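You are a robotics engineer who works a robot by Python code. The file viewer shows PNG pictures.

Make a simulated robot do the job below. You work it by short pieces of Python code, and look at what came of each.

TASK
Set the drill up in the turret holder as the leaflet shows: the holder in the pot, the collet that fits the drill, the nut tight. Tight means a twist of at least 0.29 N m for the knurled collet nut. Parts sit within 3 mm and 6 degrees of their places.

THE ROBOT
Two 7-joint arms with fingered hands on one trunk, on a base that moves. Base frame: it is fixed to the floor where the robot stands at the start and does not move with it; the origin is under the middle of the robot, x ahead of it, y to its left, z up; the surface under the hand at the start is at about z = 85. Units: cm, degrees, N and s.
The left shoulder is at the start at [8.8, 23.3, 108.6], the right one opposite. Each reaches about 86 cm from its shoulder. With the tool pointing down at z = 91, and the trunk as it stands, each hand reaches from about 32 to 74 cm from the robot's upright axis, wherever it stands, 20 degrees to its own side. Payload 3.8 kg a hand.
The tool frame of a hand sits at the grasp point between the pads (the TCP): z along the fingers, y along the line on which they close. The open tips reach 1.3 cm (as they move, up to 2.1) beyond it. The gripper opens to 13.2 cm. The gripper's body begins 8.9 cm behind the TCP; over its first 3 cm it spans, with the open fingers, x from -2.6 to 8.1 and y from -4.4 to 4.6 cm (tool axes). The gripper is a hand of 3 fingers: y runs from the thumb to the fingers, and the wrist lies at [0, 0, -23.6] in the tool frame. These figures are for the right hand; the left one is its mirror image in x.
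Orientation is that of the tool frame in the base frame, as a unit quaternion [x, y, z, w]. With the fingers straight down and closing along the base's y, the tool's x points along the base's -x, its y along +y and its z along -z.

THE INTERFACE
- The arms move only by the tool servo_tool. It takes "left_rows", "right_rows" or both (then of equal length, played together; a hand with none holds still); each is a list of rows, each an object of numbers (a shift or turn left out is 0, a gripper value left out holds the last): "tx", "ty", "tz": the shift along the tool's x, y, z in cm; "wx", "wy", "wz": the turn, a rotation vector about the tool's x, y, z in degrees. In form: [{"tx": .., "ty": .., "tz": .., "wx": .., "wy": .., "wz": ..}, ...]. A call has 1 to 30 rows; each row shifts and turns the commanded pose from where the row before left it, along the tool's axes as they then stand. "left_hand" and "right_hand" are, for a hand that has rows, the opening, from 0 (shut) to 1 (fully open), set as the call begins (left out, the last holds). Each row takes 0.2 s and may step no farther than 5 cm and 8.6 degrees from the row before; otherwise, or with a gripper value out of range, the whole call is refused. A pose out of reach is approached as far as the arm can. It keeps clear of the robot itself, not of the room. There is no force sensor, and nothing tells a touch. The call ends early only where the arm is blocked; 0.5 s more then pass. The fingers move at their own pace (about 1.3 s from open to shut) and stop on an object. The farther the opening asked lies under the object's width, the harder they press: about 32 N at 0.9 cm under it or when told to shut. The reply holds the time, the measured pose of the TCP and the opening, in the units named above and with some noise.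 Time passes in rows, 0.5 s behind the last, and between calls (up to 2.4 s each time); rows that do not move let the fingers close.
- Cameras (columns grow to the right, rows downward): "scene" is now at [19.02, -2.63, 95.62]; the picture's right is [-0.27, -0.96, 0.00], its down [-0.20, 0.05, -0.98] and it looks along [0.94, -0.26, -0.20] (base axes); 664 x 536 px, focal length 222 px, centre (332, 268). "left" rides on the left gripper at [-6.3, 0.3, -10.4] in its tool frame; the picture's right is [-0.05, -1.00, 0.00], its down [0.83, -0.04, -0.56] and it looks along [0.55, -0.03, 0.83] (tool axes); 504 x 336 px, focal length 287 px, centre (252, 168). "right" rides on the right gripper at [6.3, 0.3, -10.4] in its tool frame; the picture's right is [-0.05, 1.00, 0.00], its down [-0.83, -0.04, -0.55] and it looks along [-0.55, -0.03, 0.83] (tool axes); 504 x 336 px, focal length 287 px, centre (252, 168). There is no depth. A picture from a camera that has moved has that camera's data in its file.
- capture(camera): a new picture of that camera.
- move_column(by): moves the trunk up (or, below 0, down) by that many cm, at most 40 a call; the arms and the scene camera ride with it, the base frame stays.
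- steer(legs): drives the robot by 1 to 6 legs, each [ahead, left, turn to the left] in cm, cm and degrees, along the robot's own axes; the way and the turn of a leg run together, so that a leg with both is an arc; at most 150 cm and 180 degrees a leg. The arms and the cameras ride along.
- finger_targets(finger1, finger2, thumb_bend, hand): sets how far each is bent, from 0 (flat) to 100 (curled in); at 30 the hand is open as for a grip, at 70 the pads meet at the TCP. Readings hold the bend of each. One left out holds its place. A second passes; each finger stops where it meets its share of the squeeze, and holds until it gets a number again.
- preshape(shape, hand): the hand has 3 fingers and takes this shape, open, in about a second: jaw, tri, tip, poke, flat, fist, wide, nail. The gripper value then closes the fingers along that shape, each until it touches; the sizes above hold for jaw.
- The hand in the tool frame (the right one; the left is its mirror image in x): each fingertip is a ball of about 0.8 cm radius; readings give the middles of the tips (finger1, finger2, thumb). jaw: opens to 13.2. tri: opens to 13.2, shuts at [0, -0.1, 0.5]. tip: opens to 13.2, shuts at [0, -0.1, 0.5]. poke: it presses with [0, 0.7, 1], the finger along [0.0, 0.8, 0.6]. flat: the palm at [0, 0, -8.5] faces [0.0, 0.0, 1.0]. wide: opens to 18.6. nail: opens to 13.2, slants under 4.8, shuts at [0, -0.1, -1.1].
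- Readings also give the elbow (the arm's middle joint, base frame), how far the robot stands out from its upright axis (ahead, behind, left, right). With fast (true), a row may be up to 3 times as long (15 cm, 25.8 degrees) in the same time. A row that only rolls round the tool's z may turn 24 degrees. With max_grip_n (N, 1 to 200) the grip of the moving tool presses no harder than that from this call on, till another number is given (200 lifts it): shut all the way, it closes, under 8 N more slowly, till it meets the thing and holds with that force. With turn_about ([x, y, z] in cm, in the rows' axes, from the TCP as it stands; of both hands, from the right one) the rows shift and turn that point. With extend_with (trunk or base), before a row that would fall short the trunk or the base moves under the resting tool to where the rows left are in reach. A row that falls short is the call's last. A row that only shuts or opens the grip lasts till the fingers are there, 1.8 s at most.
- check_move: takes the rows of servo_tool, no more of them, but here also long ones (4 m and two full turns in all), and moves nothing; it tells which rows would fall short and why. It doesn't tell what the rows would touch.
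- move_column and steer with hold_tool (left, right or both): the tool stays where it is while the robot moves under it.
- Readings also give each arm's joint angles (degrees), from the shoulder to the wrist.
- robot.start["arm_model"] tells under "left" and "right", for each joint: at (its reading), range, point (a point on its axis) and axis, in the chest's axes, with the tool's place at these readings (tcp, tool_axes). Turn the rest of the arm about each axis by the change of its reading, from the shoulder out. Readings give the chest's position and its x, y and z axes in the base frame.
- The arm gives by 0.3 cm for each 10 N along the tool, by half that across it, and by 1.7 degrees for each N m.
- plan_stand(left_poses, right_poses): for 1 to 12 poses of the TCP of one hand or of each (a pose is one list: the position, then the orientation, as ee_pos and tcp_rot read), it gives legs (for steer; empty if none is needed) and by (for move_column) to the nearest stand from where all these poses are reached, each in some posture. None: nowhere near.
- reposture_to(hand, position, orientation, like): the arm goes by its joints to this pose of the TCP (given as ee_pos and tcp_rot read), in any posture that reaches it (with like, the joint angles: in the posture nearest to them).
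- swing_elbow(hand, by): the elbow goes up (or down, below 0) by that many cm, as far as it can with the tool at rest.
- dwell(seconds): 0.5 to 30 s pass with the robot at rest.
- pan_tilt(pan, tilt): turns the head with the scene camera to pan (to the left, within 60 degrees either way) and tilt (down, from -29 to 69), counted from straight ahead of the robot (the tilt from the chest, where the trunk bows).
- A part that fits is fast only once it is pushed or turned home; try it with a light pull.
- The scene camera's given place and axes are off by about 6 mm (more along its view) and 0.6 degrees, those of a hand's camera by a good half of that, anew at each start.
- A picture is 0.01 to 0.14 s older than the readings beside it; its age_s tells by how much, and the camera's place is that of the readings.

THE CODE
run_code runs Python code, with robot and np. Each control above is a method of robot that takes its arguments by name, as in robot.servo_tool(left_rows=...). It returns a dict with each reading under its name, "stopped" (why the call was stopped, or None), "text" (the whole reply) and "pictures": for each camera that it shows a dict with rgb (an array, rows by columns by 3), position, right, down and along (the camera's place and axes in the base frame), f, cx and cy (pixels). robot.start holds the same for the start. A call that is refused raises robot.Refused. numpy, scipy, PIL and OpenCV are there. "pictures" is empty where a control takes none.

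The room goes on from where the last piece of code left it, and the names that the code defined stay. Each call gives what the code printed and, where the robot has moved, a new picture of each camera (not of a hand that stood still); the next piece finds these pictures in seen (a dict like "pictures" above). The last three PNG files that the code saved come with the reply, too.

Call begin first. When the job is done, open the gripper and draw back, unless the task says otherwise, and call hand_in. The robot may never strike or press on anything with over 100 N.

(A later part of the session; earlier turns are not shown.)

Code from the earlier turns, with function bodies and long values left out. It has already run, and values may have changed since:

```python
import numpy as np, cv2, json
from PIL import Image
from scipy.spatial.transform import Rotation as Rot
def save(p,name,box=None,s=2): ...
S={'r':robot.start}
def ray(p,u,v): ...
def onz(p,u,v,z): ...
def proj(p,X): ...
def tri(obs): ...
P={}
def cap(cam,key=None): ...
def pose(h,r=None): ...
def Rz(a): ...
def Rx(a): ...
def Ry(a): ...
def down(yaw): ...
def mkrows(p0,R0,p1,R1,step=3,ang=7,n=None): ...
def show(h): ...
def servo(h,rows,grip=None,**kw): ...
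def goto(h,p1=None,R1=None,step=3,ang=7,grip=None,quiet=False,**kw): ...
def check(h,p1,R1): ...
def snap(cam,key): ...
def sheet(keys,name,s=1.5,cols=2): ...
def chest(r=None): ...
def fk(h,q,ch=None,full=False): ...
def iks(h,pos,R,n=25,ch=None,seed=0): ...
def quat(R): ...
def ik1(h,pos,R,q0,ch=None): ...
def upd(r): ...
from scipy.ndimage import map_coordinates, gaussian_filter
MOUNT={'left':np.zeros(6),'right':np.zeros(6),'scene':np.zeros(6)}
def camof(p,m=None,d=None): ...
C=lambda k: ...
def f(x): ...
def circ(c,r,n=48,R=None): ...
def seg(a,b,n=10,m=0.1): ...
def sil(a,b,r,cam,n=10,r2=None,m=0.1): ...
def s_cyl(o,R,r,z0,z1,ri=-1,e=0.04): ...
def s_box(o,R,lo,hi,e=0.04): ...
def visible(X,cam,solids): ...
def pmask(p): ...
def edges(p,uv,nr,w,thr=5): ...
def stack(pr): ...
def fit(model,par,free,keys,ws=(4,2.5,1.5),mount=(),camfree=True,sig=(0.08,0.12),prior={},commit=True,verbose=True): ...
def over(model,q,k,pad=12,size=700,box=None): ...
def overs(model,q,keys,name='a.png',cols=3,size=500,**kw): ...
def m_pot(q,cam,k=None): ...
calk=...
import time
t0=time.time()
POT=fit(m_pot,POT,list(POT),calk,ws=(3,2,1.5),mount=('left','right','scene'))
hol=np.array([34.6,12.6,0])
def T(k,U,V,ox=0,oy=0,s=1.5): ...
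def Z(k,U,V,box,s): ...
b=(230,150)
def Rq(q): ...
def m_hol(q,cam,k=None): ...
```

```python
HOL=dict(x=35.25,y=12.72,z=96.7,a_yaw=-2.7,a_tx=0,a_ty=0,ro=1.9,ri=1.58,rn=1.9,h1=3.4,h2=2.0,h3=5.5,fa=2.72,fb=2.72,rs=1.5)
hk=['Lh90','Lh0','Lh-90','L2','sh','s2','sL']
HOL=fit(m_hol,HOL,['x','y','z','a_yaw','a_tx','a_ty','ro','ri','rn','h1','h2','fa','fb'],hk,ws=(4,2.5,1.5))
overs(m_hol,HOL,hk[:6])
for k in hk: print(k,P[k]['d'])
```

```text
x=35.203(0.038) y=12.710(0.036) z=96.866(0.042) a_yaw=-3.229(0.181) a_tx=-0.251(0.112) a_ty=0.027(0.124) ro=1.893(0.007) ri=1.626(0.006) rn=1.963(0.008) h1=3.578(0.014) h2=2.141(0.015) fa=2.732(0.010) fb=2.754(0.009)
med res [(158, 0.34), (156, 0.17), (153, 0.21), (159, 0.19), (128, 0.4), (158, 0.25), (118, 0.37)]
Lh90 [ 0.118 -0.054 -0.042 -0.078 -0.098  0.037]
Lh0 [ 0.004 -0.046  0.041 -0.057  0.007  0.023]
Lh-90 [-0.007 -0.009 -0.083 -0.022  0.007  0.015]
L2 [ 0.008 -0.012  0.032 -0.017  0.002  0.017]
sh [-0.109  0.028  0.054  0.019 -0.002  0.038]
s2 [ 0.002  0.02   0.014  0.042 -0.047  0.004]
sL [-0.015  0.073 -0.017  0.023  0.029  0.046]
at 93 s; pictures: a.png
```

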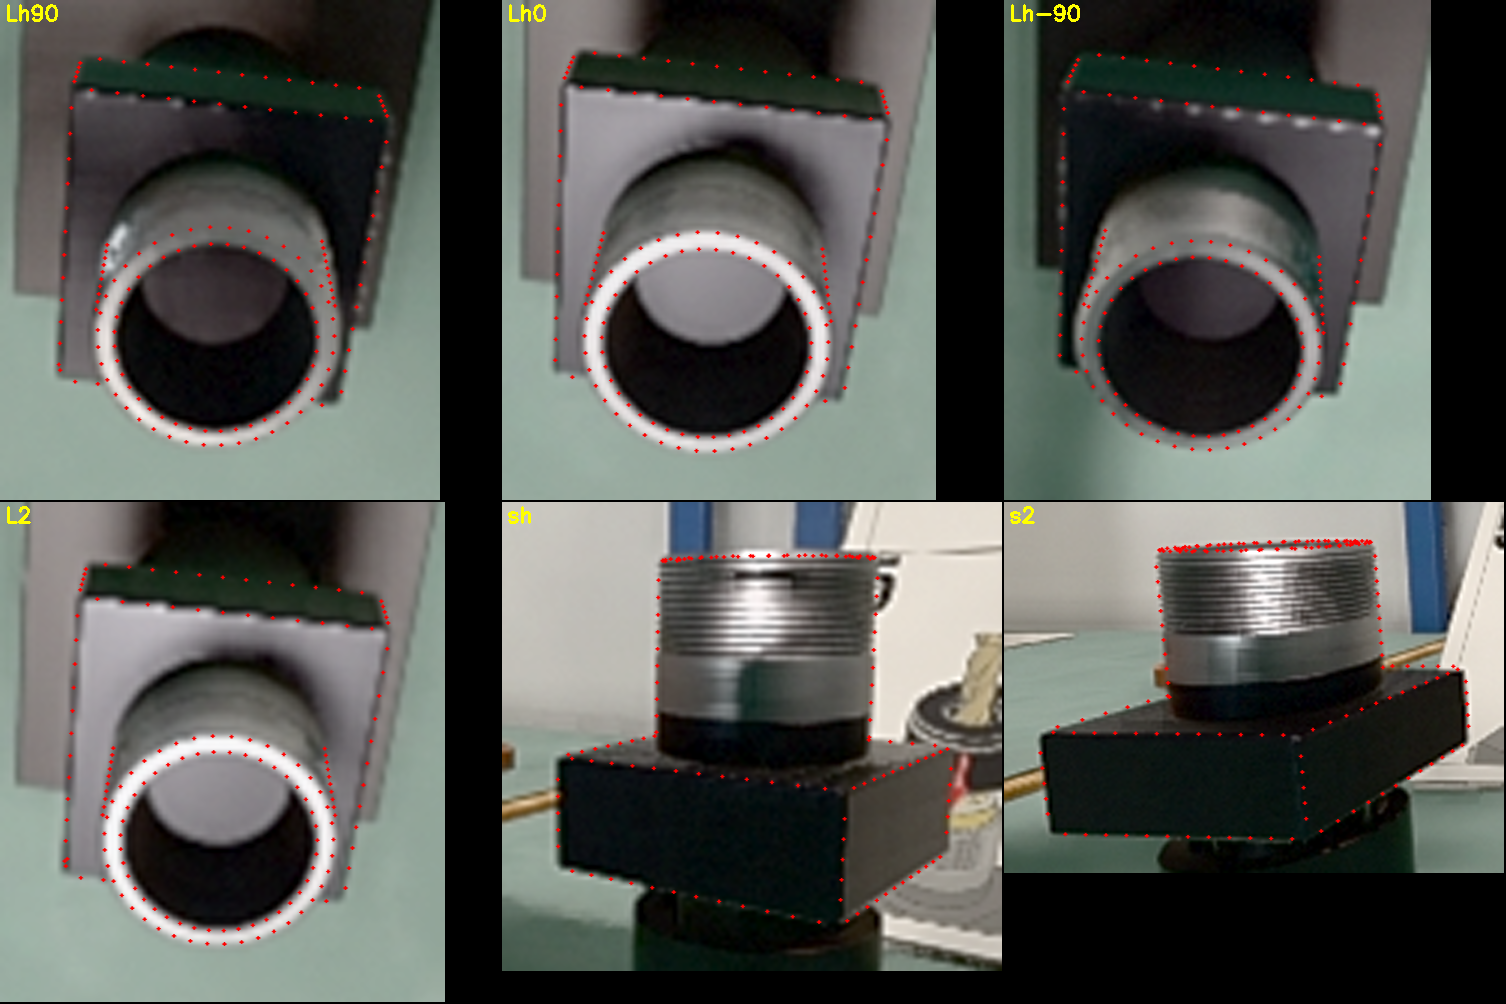

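```python
goto('left',[35.2,12.7,105],down(0))
goto('left',[35.2,12.7,105],down(86.7))
for g in [0.7,0.55,0.42,0.3,0.2,0.1,0.0,0.6]:
    r=servo('left',[{}],grip=g); print(g,r['left_finger_gap'],r['left_bend'],r['left_fingertips'],r['time_s'])
show('left')
```

```text
left t 96.2 pos [ 35.2   12.58 104.86] yaw -0.1 tilt 0.1 z [-0.002, 0.0, -1.0] gap 13.2 q [139.5, 71.6, -71.7, 123.2, -54.5, 96.4, -4.3] elb [30.87, 41.86, 123.5]
left t 99.2 pos [ 35.26  12.98 105.18] yaw 86.9 tilt 0.1 z [-0.001, -0.001, -1.0] gap 13.2 q [150.5, 73.4, -86.1, 123.3, -52.1, 90.2, 77.6] elb [28.24, 42.01, 126.95]
0.7 8.64 [46.0, 46.0, 42.0] [[-1.23, 4.7, 0.59], [1.22, 4.78, 0.64], [0.03, -4.81, 0.55]] 100.5
0.55 7.1 [48.0, 48.0, 48.0] [[-1.22, 4.42, 0.47], [1.2, 4.4, 0.49], [-0.02, -4.55, 0.41]] 102.2
0.42 5.52 [53.0, 53.0, 53.0] [[-1.23, 3.58, 0.51], [1.18, 3.57, 0.52], [-0.05, -3.65, 0.36]] 103.5
0.3 3.96 [58.0, 58.0, 58.0] [[-1.14, 2.7, 0.5], [1.13, 2.68, 0.43], [0.03, -2.83, 0.39]] 104.8
0.2 2.52 [63.0, 63.0, 63.0] [[-1.21, 2.04, 0.5], [1.17, 2.08, 0.56], [0.05, -2.02, 0.43]] 105.9
0.1 1.29 [66.0, 66.0, 67.0] [[-1.14, 1.42, 0.51], [1.2, 1.45, 0.47], [0.06, -1.36, 0.46]] 106.9
0.0 0.01 [73.0, 73.0, 73.0] [[-1.23, 0.14, 0.37], [1.23, 0.2, 0.29], [-0.02, -0.02, 0.1]] 108.0
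0.6 7.83 [46.0, 46.0, 47.0] [[-1.2, 4.78, 0.54], [1.18, 4.74, 0.51], [-0.01, -4.97, 0.41]] 109.2
left t 109.2 pos [ 35.25  12.99 105.19] yaw 86.8 tilt 0.1 z [-0.001, -0.001, -1.0] gap 7.83 q [150.5, 73.4, -86.0, 123.3, -52.1, 90.3, 77.4] elb [28.24, 42.01, 126.95]
at 109 s; pictures: scene, left
```

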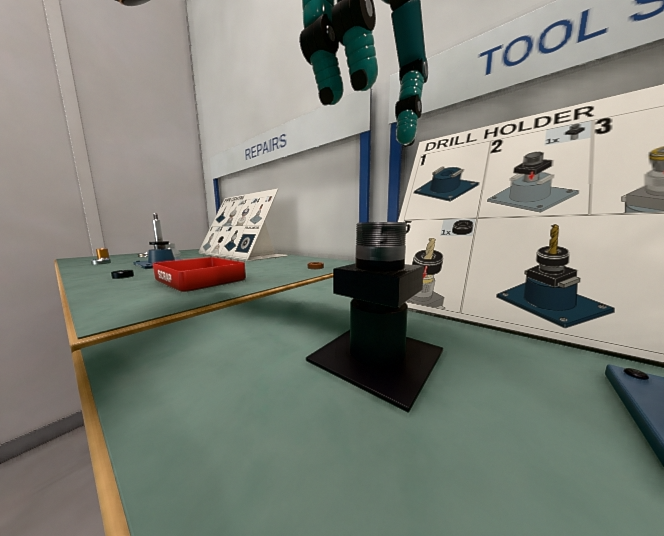

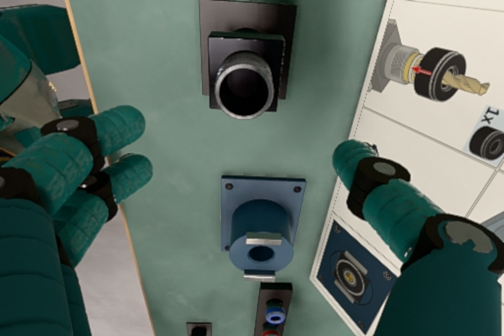

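```python
OFF={}
for h in ['left','right']:
    a=[];rr=[]
    for k,p in P.items():
        if p.get('cam')==h and 'rd' in p and not k.startswith('tmp'):
            t,R=pose(h,p['rd']);a.append(R.T@(p['position']-t));rr.append(R.T@np.stack([p['right'],p['down'],p['along']],1))
    a=np.array(a);Rm=Rot.from_matrix(rr).mean();OFF[h]=(a.mean(0),Rm.as_matrix())
    print(h,len(a),a.mean(0),a.std(0),np.degrees((Rot.from_matrix(rr)*Rm.inv()).as_rotvec()).std(0))
def tcp_of(k):
    p=P[k];h=p['cam'];c=camof(p,np.zeros(6));Rc=np.stack([c['right'],c['down'],c['along']],1)
    R=Rc@OFF[h][1].T;return c['position']-R@OFF[h][0],R
CMD={}
def reset(h):
    p,R=pose(h);CMD[h]=[p,R,1.0]
for h in['left','right']: reset(h)
def servo(h,rows,grip=None,blend=True,**kw):
    for i in range(0,len(rows),30):
        rs=rows[i:i+30];a={h+'_rows':rs}
        if grip is not None: a[h+'_hand']=grip
        r=upd(robot.servo_tool(**a,**kw))
        p,R,v=CMD[h];ta=np.array(kw.get('turn_about',[0,0,0]),float)
        for w in rs:
            p=p+R@(ta+np.array([w.get('tx',0),w.get('ty',0),w.get('tz',0)]));R=R@Rot.from_rotvec(np.radians([w.get('wx',0),w.get('wy',0),w.get('wz',0)])).as_matrix();p=p-R@ta
        pm,Rm=pose(h);moved=np.linalg.norm(p-CMD[h][0])>0.05 or np.abs(R-CMD[h][1]).max()>0.01
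        if r['stopped'] or 'short' in r['text']: reset(h); print('  (reset)'); break
        if blend and moved:
            v+=0.03;K=v/(v+1);p=p+K*(pm-p);R=R@Rot.from_rotvec(K*Rot.from_matrix(R.T@Rm).as_rotvec()).as_matrix();v*=1-K
        CMD[h]=[p,R,v]
    return r
def goto(h,p1=None,R1=None,step=3,ang=7,grip=None,quiet=False,**kw):
    p0,R0,_=CMD[h]
    p1=p0 if p1 is None else np.array(p1,float); R1=R0 if R1 is None else R1
    r=servo(h,mkrows(p0,R0,p1,R1,step,ang),grip,**kw)
    if not quiet: show(h)
    return r
def rel(h,d,step=3,**kw): return goto(h,CMD[h][0]+np.array(d,float),None,step=step,**kw)
def yawof(R): return np.degrees(np.arctan2(-R[0,1],R[1,1]))
def both(*mq):
    def m(q,cam,k):
        pr=[];so=[]
        for mm,qq in mq:
            a,b=mm(qq if qq is not None else q,cam,k);pr+=a;so+=b
        return pr,so
    return m
def locate(k,model,q={},ws=(4,2.5,1.5),sig=(0.15,0.2)):
    fit(model,q,[],[k],ws=ws,sig=sig,verbose=False)
    if P[k]['cam']!='scene':
        t,R=tcp_of(k);print(k,'n',len(P[k]['last']),'tcp',t,'yaw %.2f'%yawof(R),'z',R[:,2],'d',P[k]['d']);return t,R
    print(k,'n',len(P[k]['last']),'d',P[k]['d'])
goto('left',[35.2,12.71,103],down(86.7),grip=0.68)
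goto('left',[35.2,12.71,99],down(86.7),step=1.5)
robot.dwell(seconds=0.5);snap('left','g1')
t,R=locate('g1',both((m_hol,HOL),(m_pot,POT)));print(CMD['left'][0])
overs(both((m_hol,HOL),(m_pot,POT)),{},['g1'],size=900)
```

```text
left 10 [ -6.259   0.358 -10.305] [0.042 0.073 0.09 ] [0.077 0.073 0.109]
right 16 [  6.349   0.398 -10.498] [0.163 0.131 0.078] [0.09  0.084 0.104]
left t 109.9 pos [ 35.13  12.52 102.91] yaw 86.8 tilt 0.1 z [-0.001, -0.001, -1.0] gap 8.66 q [148.4, 72.8, -86.7, 125.9, -54.5, 87.4, 79.1] elb [29.08, 41.9, 126.21]
left t 110.9 pos [35.27 12.59 99.07] yaw 86.8 tilt 0.2 z [-0.0, -0.003, -1.0] gap 8.74 q [144.3, 72.6, -88.3, 129.7, -59.6, 83.1, 81.1] elb [29.44, 41.99, 124.5]
g1 n 389 tcp [35.226 12.508 99.164] yaw 86.62 z [-0.002  0.003 -1.   ] d [ 0.006 -0.042 -0.065  0.408  0.023 -0.046]
[35.224 12.668 99.024]
at 111 s; pictures: scene, left, a.png
```

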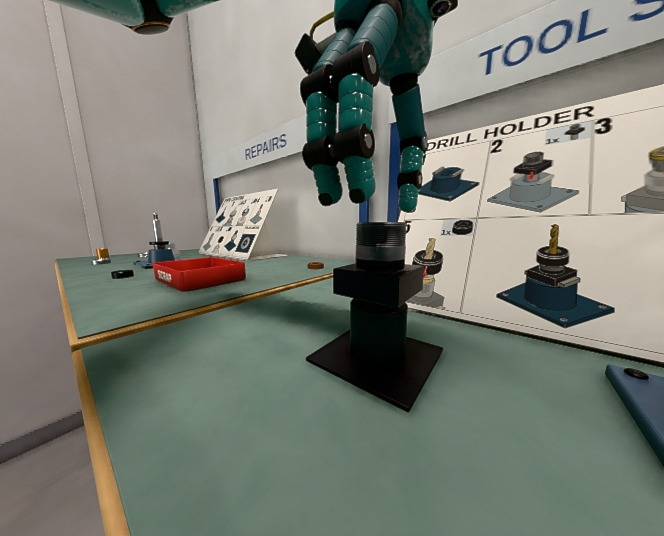

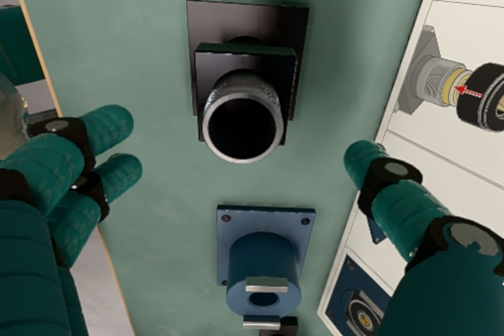

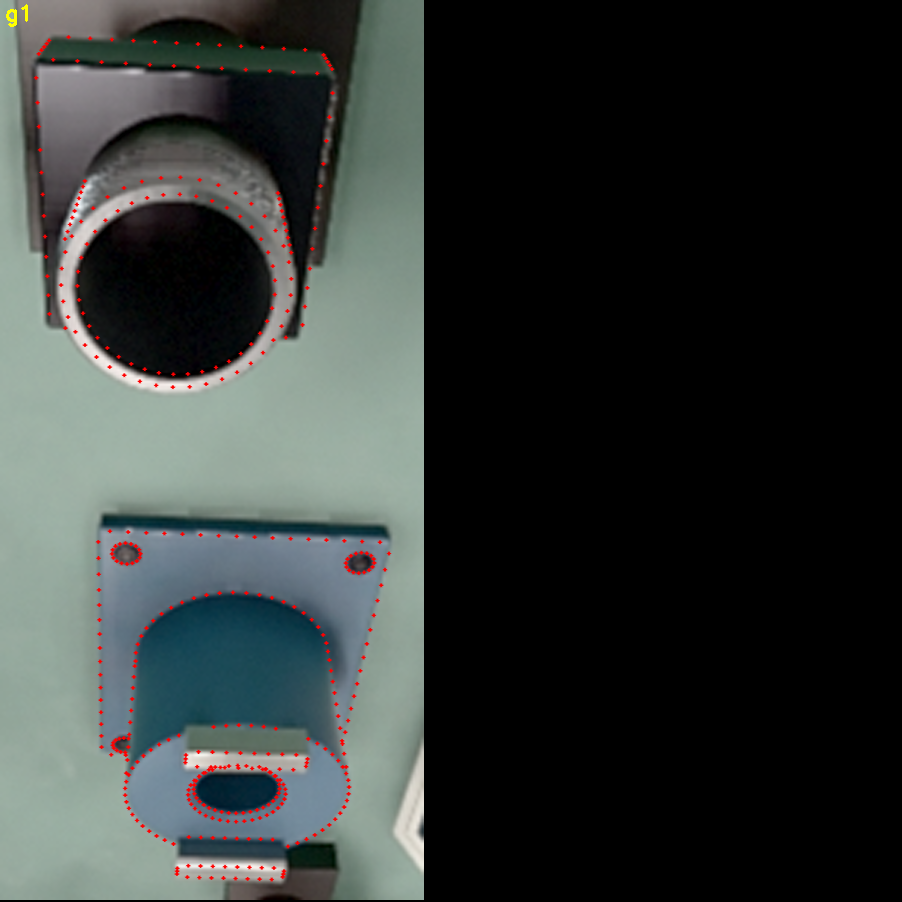

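```python
for h in ['left','right']:
    A=[];b=[]
    for k,p in P.items():
        if p.get('cam')==h and 'rd' in p and not k.startswith('tmp'):
            t,R=pose(h,p['rd']);A.append(np.hstack([R,np.eye(3)[:,:2]]));b.append(p['position']-t)
            print(k,round(yawof(R)),R.T@(p['position']-t), fk(h,p['rd'][h+'_joint angles'],chest(p['rd']))[0]-t)
    x=np.linalg.lstsq(np.vstack(A),np.concatenate(b),rcond=None)[0];print(h,x,(np.vstack(A)@x-np.concatenate(b)).reshape(-1,3).std(0))
def pre(px,q): return {(('a_'+px+k) if k.startswith('a_') else px+k):v for k,v in q.items()}
def unpre(px,q):
    o={}
    for k,v in q.items():
        if k.startswith('a_'+px): o[k[2+len(px):]]=v
        elif k.startswith(px): o[k[len(px):]]=v
    return o
def pk(px,ks): return list(pre(px,{k:0 for k in ks}))
def m_ph(q,cam,k):
    pr=[];so=[]
    if k in calk or k in('g1','Lh90','Lh0','L2'): a,b=m_pot(unpre('P.',q),cam,k);pr+=a;so+=b
    if k in hk or k in('g1','Lp-70','Rp90','Rp180','Rp270'): a,b=m_hol(unpre('H.',q),cam,k);pr+=a;so+=b
    return pr,so
allk=list(dict.fromkeys(calk+hk+['g1']))
P['g1']['d']=np.zeros(6)
q={**pre('P.',POT),**pre('H.',HOL)}
q=fit(m_ph,q,pk('P.',POT)+pk('H.',['x','y','z','a_yaw','ro','ri','rn','h1','h2','fa','fb']),allk,ws=(5,3,2,1.5),mount=('left','right','scene'))
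overs(m_ph,q,['g1','Lh90','Lh0','Lp-70','Rp90','s2'])
for k in allk: print(k,P[k]['d'])
```

```text
left0 0 [ -6.24    0.36  -10.112] [ 0.022  0.135 -0.272]
L1 0 [ -6.269   0.36  -10.273] [-0.145 -0.036 -0.043]
L2 0 [ -6.33    0.339 -10.331] [-0.042 -0.097  0.059]
Lp0 0 [ -6.291   0.513 -10.414] [0.006 0.028 0.059]
Lp-70 -70 [ -6.279   0.221 -10.294] [-0.03  -0.003 -0.074]
Lp70 70 [ -6.177   0.431 -10.273] [-0.05  -0.122 -0.123]
Lp140 140 [ -6.291   0.349 -10.344] [-0.222 -0.052  0.039]
Lh90 90 [ -6.239   0.368 -10.46 ] [ 0.128 -0.193  0.172]
Lh0 0 [ -6.208   0.292 -10.246] [ 0.024 -0.02  -0.016]
Lh-90 -90 [ -6.261   0.343 -10.299] [-0.006 -0.005  0.019]
g1 87 [ -6.159   0.37  -10.497] [-0.017 -0.064  0.062]
left [ -6.262   0.362 -10.322  -0.022  -0.015] [0.051 0.064 0.102]
right0 0 [  6.709   0.19  -10.463] [-0.14  -0.08  -0.184]
R1 0 [  6.55   0.62 -10.46] [-0.026  0.097  0.001]
R2 0 [  6.529   0.3   -10.543] [ 0.005 -0.085  0.008]
Rp0 3 [  6.5     0.373 -10.419] [ 0.06   0.003 -0.099]
Rp90 90 [  6.218   0.558 -10.402] [-0.038 -0.051 -0.012]
Rp180 96 [  6.326   0.615 -10.501] [-0.012 -0.071 -0.046]
Rp270 113 [  6.371   0.552 -10.65 ] [ 0.071 -0.015  0.13 ]
R3 150 [  6.246   0.328 -10.472] [ 0.149 -0.034  0.038]
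R4 180 [  6.259   0.329 -10.593] [ 0.025 -0.012 -0.043]
Rq180 180 [  6.282   0.267 -10.475] [ 0.059 -0.074 -0.062]
R5 180 [  6.152   0.237 -10.426] [-0.08   0.037  0.036]
R6 180 [  6.071   0.488 -10.46 ] [-0.053 -0.045  0.034]
Rr180 180 [  6.241   0.419 -10.649] [-0.031 -0.062 -0.048]
Rr225 -135 [  6.234   0.346 -10.428] [ 0.036 -0.147 -0.01 ]
Rr270 -90 [  6.433   0.311 -10.58 ] [ 0.151  0.095 -0.053]
Rr315 -45 [  6.458   0.442 -10.447] [ 0.047  0.077 -0.061]
right [  6.374   0.392 -10.498  -0.157   0.028] [0.079 0.112 0.078]
P.x=36.724(0.022) P.y=-9.416(0.022) P.z=92.281(0.230) a_P.a_yaw=-3.704(0.096) P.R=3.974(0.007) P.rc=1.733(0.004) P.rh=1.536(0.004) P.c=0.205(0.009) P.hp=5.924(0.013) P.sa=4.391(0.008) P.sb=5.886(0.011) P.sz=0.100(0.009) P.sr=0.530(0.003) P.pa=5.448(0.010) P.pb=6.850(0.013) P.kl=1.973(0.007) P.ko=3.871(0.008) P.kt=3.053(0.007) P.ki=2.861(0.008) P.kh=0.968(0.007) H.x=35.185(0.034) H.y=12.700(0.034) H.z=96.968(0.230) a_H.a_yaw=-3.492(0.163) H.ro=1.882(0.006) H.ri=1.626(0.005) H.rn=1.978(0.007) H.h1=3.587(0.012) H.h2=2.159(0.014) H.fa=2.739(0.007) H.fb=2.743(0.009)
med res [(316, 0.18), (288, 0.15), (313, 0.16), (286, 0.18), (309, 0.18), (405, 0.19), (402, 0.18), (395, 0.19), (294, 0.22), (287, 0.24), (300, 0.21), (409, 0.25), (306, 0.19), (273, 0.23), (296, 0.18), (413, 0.29), (272, 0.29), (269, 0.29), (447, 0.28), (309, 0.18), (151, 0.18), (390, 0.23), (128, 0.5), (120, 0.41), (442, 0.31)]
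left [ 0.442 -0.049 -0.092 -0.269  0.204  0.22 ] [0.037 0.13  0.194 0.054 0.074 0.089]
right [ 0.316 -0.041  0.63   0.222  0.186  0.039] [0.034 0.13  0.193 0.054 0.072 0.088]
scene [ 0.351 -0.721  0.115 -0.296  0.059  0.238] [0.05  0.227 0.065 0.093 0.123 0.076]
Rr180 [ 0.019 -0.058 -0.103 -0.076 -0.007 -0.018]
Rr225 [-0.049  0.008  0.015  0.038  0.045 -0.018]
Rr270 [ 0.046 -0.031 -0.086 -0.029 -0.073  0.016]
Rr315 [ 0.065 -0.     0.036  0.018 -0.106 -0.009]
Rp0 [-0.007  0.07   0.005 -0.061 -0.039  0.062]
Rp90 [ 0.005 -0.066  0.138 -0.054 -0.054  0.029]
Rp180 [ 0.065  0.008 -0.011 -0.088 -0.004 -0.023]
Rp270 [ 0.084  0.048 -0.03  -0.081 -0.076  0.034]
Rq180 [-0.004 -0.073  0.021 -0.008  0.08  -0.007]
R6 [ 0.021  0.074 -0.006  0.02   0.023 -0.062]
Lp0 [-0.048 -0.04  -0.03  -0.053  0.063  0.039]
Lp-70 [-0.032  0.01  -0.036 -0.095  0.026  0.019]
Lp70 [-0.06   0.016  0.049  0.012  0.029  0.009]
Lp140 [-0.099  0.019  0.066 -0.007  0.051 -0.023]
left0 [-0.01   0.058  0.082  0.054  0.096 -0.038]
s2 [ 0.054 -0.027 -0.012  0.076 -0.014  0.061]
sR [-0.064 -0.007  0.035 -0.067  0.052 -0.044]
scene0 [ 0.012 -0.017 -0.004 -0.028  0.043 -0.05 ]
Lh90 [ 0.113 -0.085 -0.039 -0.048 -0.035 -0.082]
Lh0 [-0.023 -0.04   0.061  0.008 -0.009  0.031]
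Lh-90 [ 0.006 -0.018 -0.05  -0.019  0.005  0.002]
L2 [-0.004  0.002  0.05   0.008  0.022  0.046]
sh [-0.065  0.015  0.032  0.016  0.004  0.024]
sL [-0.008  0.039 -0.033  0.017  0.026  0.017]
g1 [-0.02   0.094 -0.154  0.06  -0.019 -0.008]
at 111 s; pictures: a.png
```

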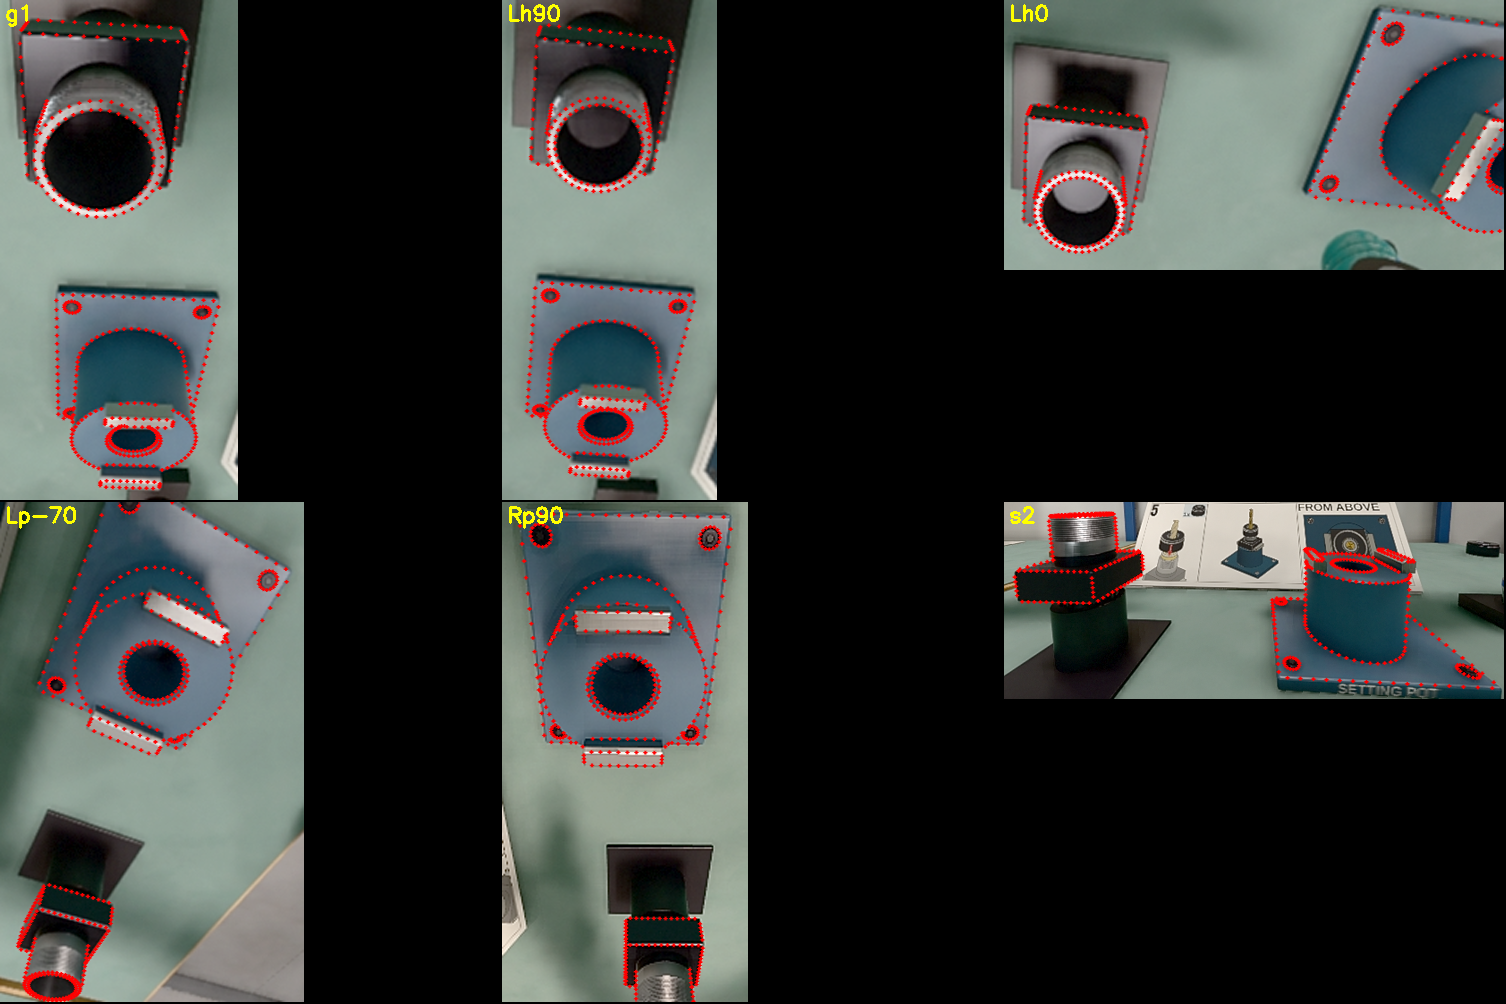

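```python
POT=unpre('P.',q);HOL=unpre('H.',q)
print(tcp_of('g1'),CMD['left'][0])
goto('left',[35.19,12.72,92.9],down(86.4),step=1.2)
robot.dwell(seconds=0.5);snap('left','g2');snap('scene','g2s')
t,R=locate('g2',both((m_hol,HOL),(m_pot,POT)),ws=(6,4,2.5,1.5));print(CMD['left'][0])
overs(both((m_hol,HOL),(m_pot,POT)),{},['g2'],size=900)
def tips(h,k=None):
    t,R=tcp_of(k) if k else pose(h)
    return t+np.array((P[k]['rd'] if k else S['r'])[h+'_fingertips'])@R.T
def m_balls(q,cam,k):
    pr=[]
    for c in q['balls']:
        d=(c-cam)/np.linalg.norm(c-cam);e1=np.cross(d,[0,0,1]);e1/=np.linalg.norm(e1);e2=np.cross(d,e1)
        pr.append(circ(c,q.get('r',0.8),24,np.stack([e1,e2,d],1)))
    return pr,[]
locate('g2s',m_hol,HOL)
overs(both((m_hol,HOL),(m_balls,None)),{'balls':tips('left','g2')},['g2s'],'b.png',size=900)
```

```text
(array([35.212, 12.582, 99.113]), array([[-0.058, -0.998, -0.001],
       [-0.998,  0.058, -0.003],
       [ 0.003,  0.001, -1.   ]])) [35.224 12.668 99.024]
left t 113.0 pos [35.31 12.76 92.93] yaw 86.4 tilt 0.3 z [0.002, 0.004, -1.0] gap 8.74 q [138.6, 70.9, -93.2, 134.4, -69.2, 76.2, 84.5] elb [31.82, 41.68, 122.47]
g2 n 255 tcp [35.222 12.695 92.864] yaw 86.34 z [ 0.003  0.    -1.   ] d [ 0.04  -0.047 -0.111 -0.119 -0.026  0.023]
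[35.223 12.731 92.908]
g2s n 101 d [-0.02   0.072  0.013  0.05   0.07  -0.022]
at 114 s; pictures: scene, left, a.png, b.png
```

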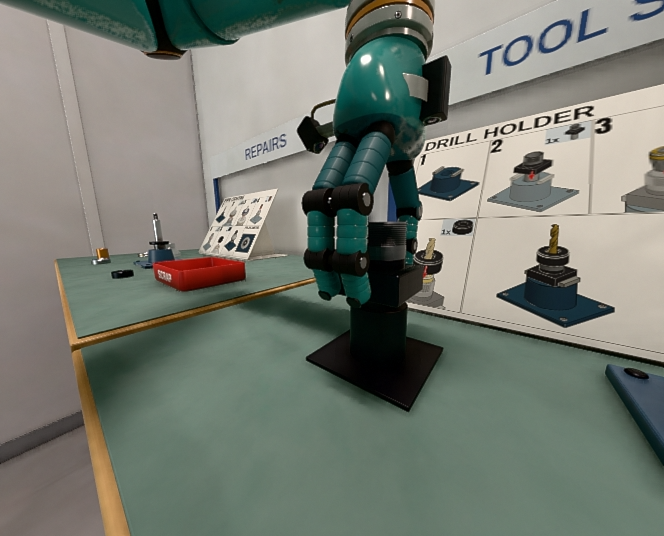

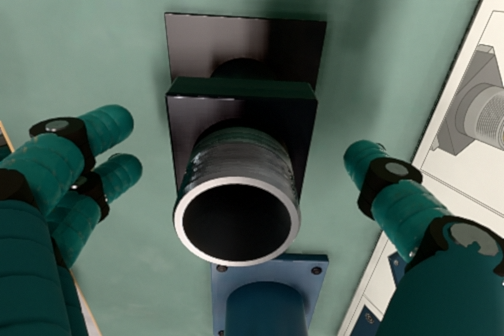

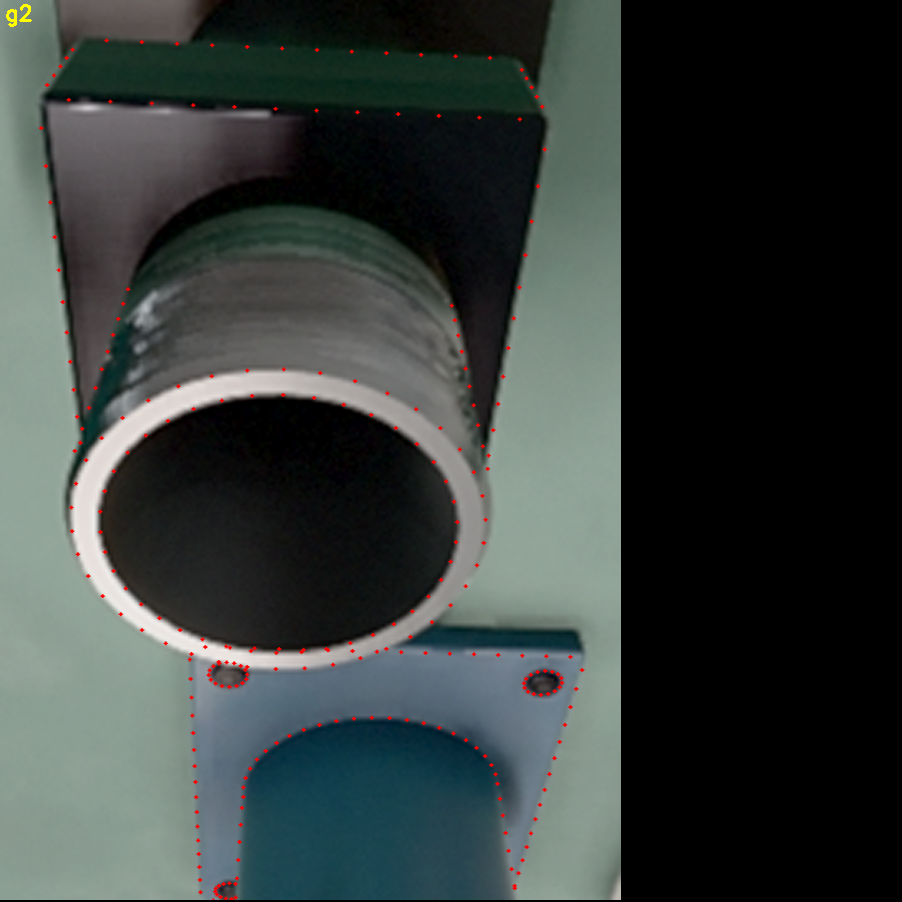

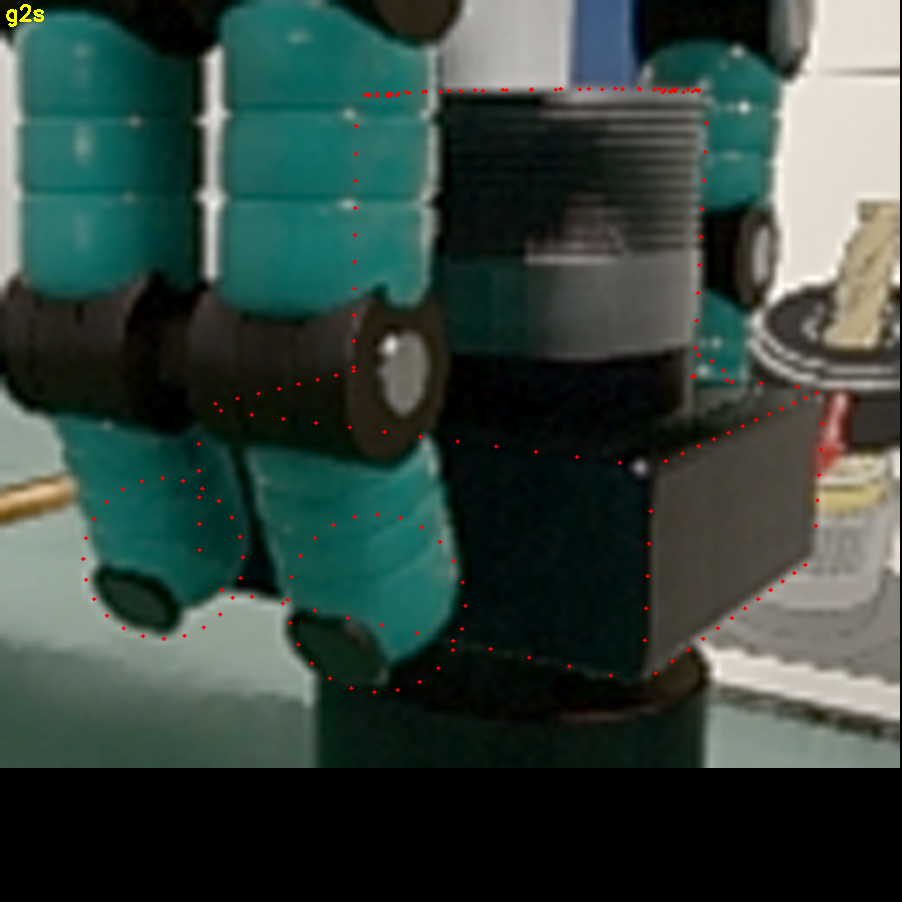

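```python
def m_ph(q,cam,k):
    pr=[];so=[]
    if k in calk or k in('g1','g2','Lh90','Lh0','L2'): a,b=m_pot(unpre('P.',q),cam,k);pr+=a;so+=b
    if k in hk or k in('g1','g2','Lp-70','Rp90','Rp180','Rp270'): a,b=m_hol(unpre('H.',q),cam,k);pr+=a;so+=b
    return pr,so
allk.append('g2')
q=fit(m_ph,q,pk('P.',POT)+pk('H.',['x','y','z','a_yaw','ro','ri','rn','h1','h2','fa','fb']),allk,ws=(2,1.5),mount=('left','right','scene'),prior={'P.z':(92.03,0.01)})
POT=unpre('P.',q);HOL=unpre('H.',q)
goto('left',[HOL['x'],HOL['y']+0.02,92.65],down(86.4),step=1)
r=servo('left',[{}],grip=0.48);r=servo('left',[{},{},{},{},{}],grip=0.0);show('left');print(r['left_fingertips'],r['left_bend'])
snap('left','g3');snap('scene','g3s')
```

```text
P.x=36.723(0.022) P.y=-9.412(0.022) P.z=92.030(0.010) a_P.a_yaw=-3.690(0.094) P.R=3.971(0.007) P.rc=1.732(0.004) P.rh=1.535(0.004) P.c=0.203(0.009) P.hp=5.924(0.012) P.sa=4.389(0.008) P.sb=5.883(0.010) P.sz=0.101(0.009) P.sr=0.530(0.003) P.pa=5.450(0.010) P.pb=6.843(0.012) P.kl=1.972(0.006) P.ko=3.869(0.008) P.kt=3.051(0.007) P.ki=2.860(0.008) P.kh=0.968(0.007) H.x=35.180(0.032) H.y=12.702(0.032) H.z=96.728(0.020) a_H.a_yaw=-3.526(0.149) H.ro=1.878(0.005) H.ri=1.629(0.005) H.rn=1.977(0.006) H.h1=3.606(0.012) H.h2=2.164(0.014) H.fa=2.734(0.006) H.fb=2.750(0.008)
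med res [(316, 0.17), (287, 0.15), (313, 0.16), (286, 0.17), (308, 0.18), (405, 0.18), (402, 0.18), (396, 0.2), (294, 0.21), (287, 0.25), (300, 0.2), (408, 0.26), (304, 0.19), (273, 0.22), (296, 0.18), (412, 0.28), (272, 0.29), (269, 0.29), (446, 0.26), (306, 0.21), (151, 0.18), (390, 0.25), (129, 0.41), (121, 0.37), (442, 0.3), (256, 0.26)]
left [ 0.445 -0.19   0.13  -0.282  0.208  0.203] [0.036 0.03  0.048 0.051 0.071 0.086]
right [ 0.314 -0.178  0.851  0.231  0.189  0.027] [0.034 0.031 0.046 0.054 0.071 0.086]
scene [ 0.353 -0.468  0.169 -0.288  0.041  0.262] [0.05  0.046 0.047 0.093 0.121 0.076]
left t 114.2 pos [35.3  12.77 92.53] yaw 86.4 tilt 0.3 z [0.004, 0.001, -1.0] gap 8.74 q [138.3, 70.9, -93.3, 134.5, -69.7, 76.0, 84.7] elb [31.75, 41.44, 122.55]
left t 117.4 pos [35.3  12.77 92.48] yaw 86.4 tilt 0.3 z [0.002, 0.004, -1.0] gap 4.98 q [138.2, 70.8, -93.3, 134.5, -69.6, 76.0, 84.6] elb [31.75, 41.44, 122.55]
[[-1.26, 3.38, 0.49], [1.21, 3.39, 0.5], [-0.04, -3.31, 0.5]] [55.0, 55.0, 55.0]
at 117 s; pictures: scene, left
```

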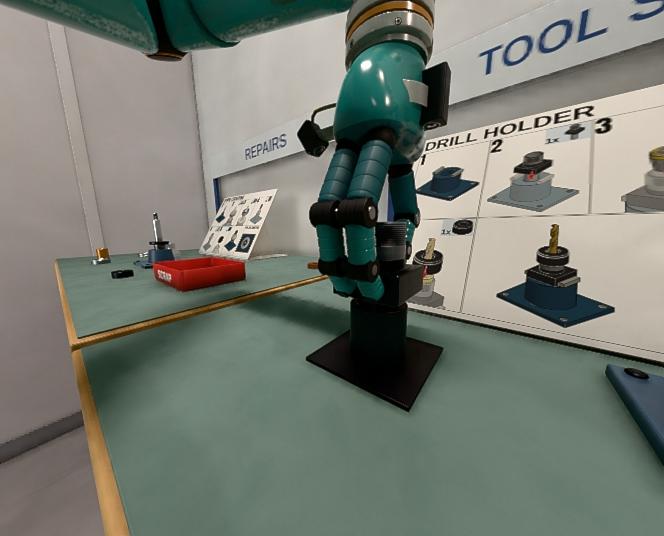

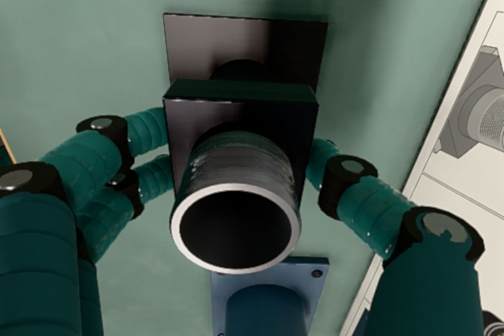

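```python
rel('left',[0,0,2],step=0.5)
snap('left','g4');snap('scene','g4s')
print(np.abs(P['g4']['rgb'][150:280,180:300].astype(float)-P['g3']['rgb'][150:280,180:300]).mean())
save(P['g4s'],'a.png',(280,150,480,420),3)
```

```text
left t 118.7 pos [35.34 12.89 94.77] yaw 86.4 tilt 0.3 z [0.004, 0.001, -1.0] gap 3.88 q [140.3, 71.8, -91.6, 133.4, -66.2, 78.2, 83.4] elb [30.84, 42.21, 123.41]
62.466431623931626
at 119 s; pictures: scene, left, a.png
```

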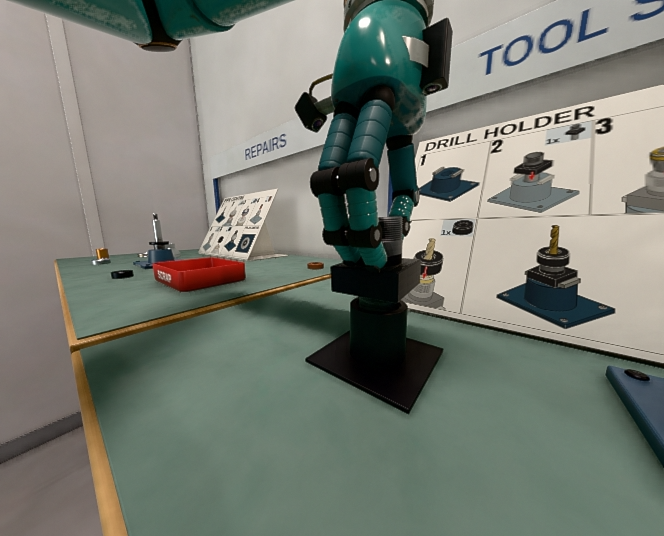

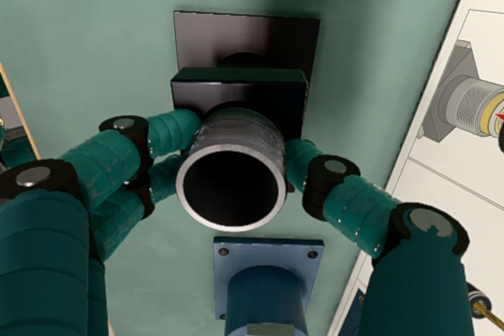

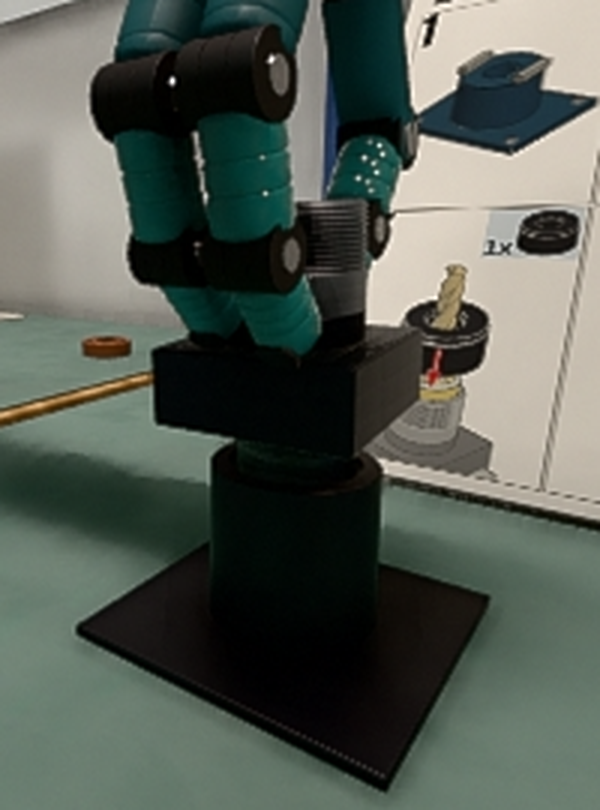

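```python
print(S['r']['left_fingertips'],S['r']['left_bend'])
def tealmask(p,dil=5):
    im=cv2.GaussianBlur(np.asarray(p['rgb']).astype(np.uint8),(0,0),1).astype(float);r_,g_,b_=im[...,0],im[...,1],im[...,2]
    m=(g_>r_*1.7+6)&(g_>b_*0.97)&(g_>25)
    m=cv2.morphologyEx(m.astype(np.uint8),cv2.MORPH_OPEN,np.ones((3,3),np.uint8))
    p['mask']=cv2.dilate(m,np.ones((dil,dil),np.uint8))>0
for k in ['g3','g4','g3s','g4s']: tealmask(P[k])
P['g3s']['d']=P['g2s']['d'].copy();P['g4s']['d']=P['g2s']['d'].copy()
def m_none(q,cam,k): return m_hol(q,cam,k)
def m_hp(q,cam,k):
    a,b=m_hol(q,cam,k);c,d=m_pot(POT,cam,k);return a+c,b+d
H3=fit(m_hp,HOL,['x','y','z','a_yaw','a_tx','a_ty'],['g3','g3s'],ws=(6,4,2.5,1.5));print(tcp_of('g3'))
h=dict(HOL);h['z']+=0.3
H4=fit(m_hp,h,['x','y','z','a_yaw','a_tx','a_ty'],['g4','g4s'],ws=(9,6,4,2.5,1.5));print(tcp_of('g4'))
overs(m_hol,H3,['g3','g3s'],'a.png',size=700);overs(m_hol,H4,['g4','g4s'],'b.png',size=700)
```

```text
[[-1.16, 2.35, 0.44], [1.21, 2.92, 0.41], [0.02, -2.39, 0.19]] [60.0, 58.0, 59.0]
x=35.149(0.035) y=12.687(0.033) z=96.753(0.032) a_yaw=-2.920(0.278) a_tx=-0.079(0.144) a_ty=-0.258(0.162)
med res [(234, 0.24), (107, 0.36)]
(array([35.21 , 12.694, 92.607]), array([[-0.062, -0.998,  0.002],
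       [-0.998,  0.062,  0.003],
       [-0.003, -0.002, -1.   ]]))
x=34.905(0.034) y=12.969(0.031) z=97.231(0.031) a_yaw=-0.684(0.277) a_tx=-1.021(0.147) a_ty=-2.947(0.176)
med res [(269, 0.26), (102, 0.25)]
(array([35.206, 12.819, 94.867]), array([[-0.064, -0.998,  0.002],
       [-0.998,  0.064,  0.002],
       [-0.002, -0.002, -1.   ]]))
at 119 s; pictures: a.png, b.png
```

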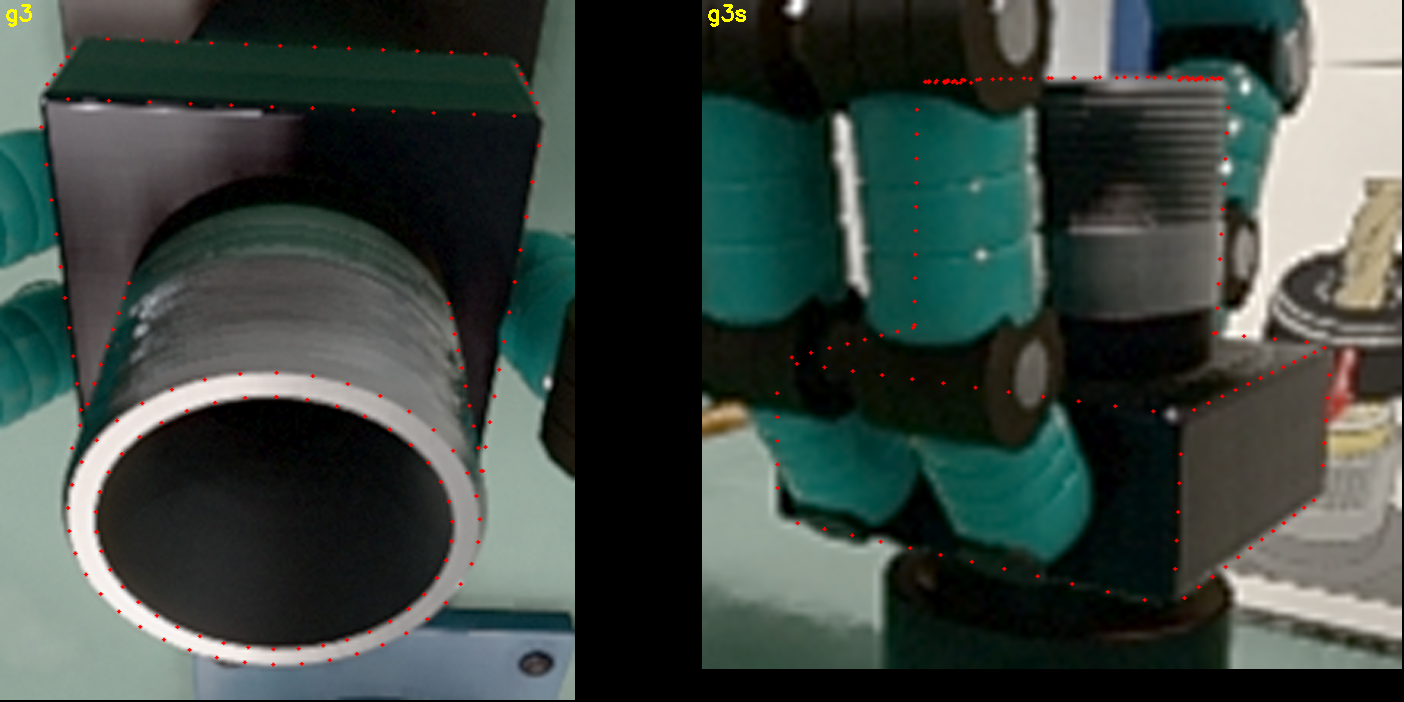

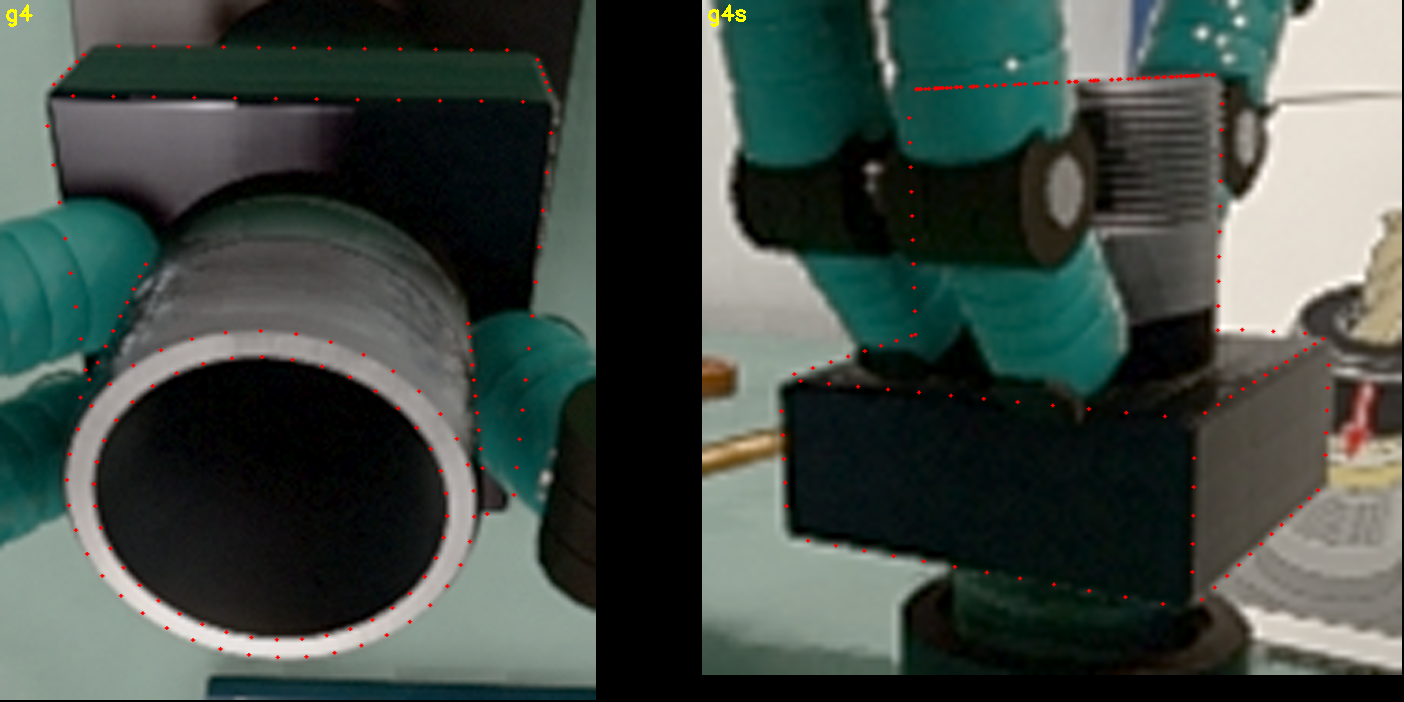

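```python
rel('left',[0,0,-0.55],step=0.2)
r=servo('left',[{}],grip=0.36);r=servo('left',[{}],grip=0.6);robot.dwell(seconds=0.5);show('left')
snap('left','g5');snap('scene','g5s')
for k in ['g5','g5s']: tealmask(P[k])
H5=fit(m_hp,HOL,['x','y','z','a_yaw','a_tx','a_ty'],['g5','g5s'],ws=(9,6,4,2.5,1.5));print(tcp_of('g5'),CMD['left'][0])
overs(m_hol,H5,['g5','g5s'],'a.png',size=700)
```

```text
left t 119.6 pos [35.09 12.87 94.32] yaw 86.4 tilt 0.3 z [0.004, 0.001, -1.0] gap 3.83 q [139.8, 71.6, -91.8, 133.8, -66.8, 77.7, 83.7] elb [31.14, 41.89, 123.44]
left t 121.6 pos [35.16 12.67 94.01] yaw 86.3 tilt 0.2 z [0.003, -0.0, -1.0] gap 7.91 q [139.4, 71.5, -92.0, 134.0, -67.4, 77.5, 83.9] elb [31.2, 41.88, 123.04]
x=35.271(0.034) y=12.776(0.031) z=96.759(0.031) a_yaw=-0.368(0.250) a_tx=-0.125(0.144) a_ty=-0.183(0.153)
med res [(277, 0.23), (107, 0.33)]
(array([35.097, 12.776, 94.141]), array([[-0.064, -0.998,  0.004],
       [-0.998,  0.064,  0.001],
       [-0.001, -0.004, -1.   ]])) [35.207 12.786 94.145]
at 122 s; pictures: scene, left, a.png
```

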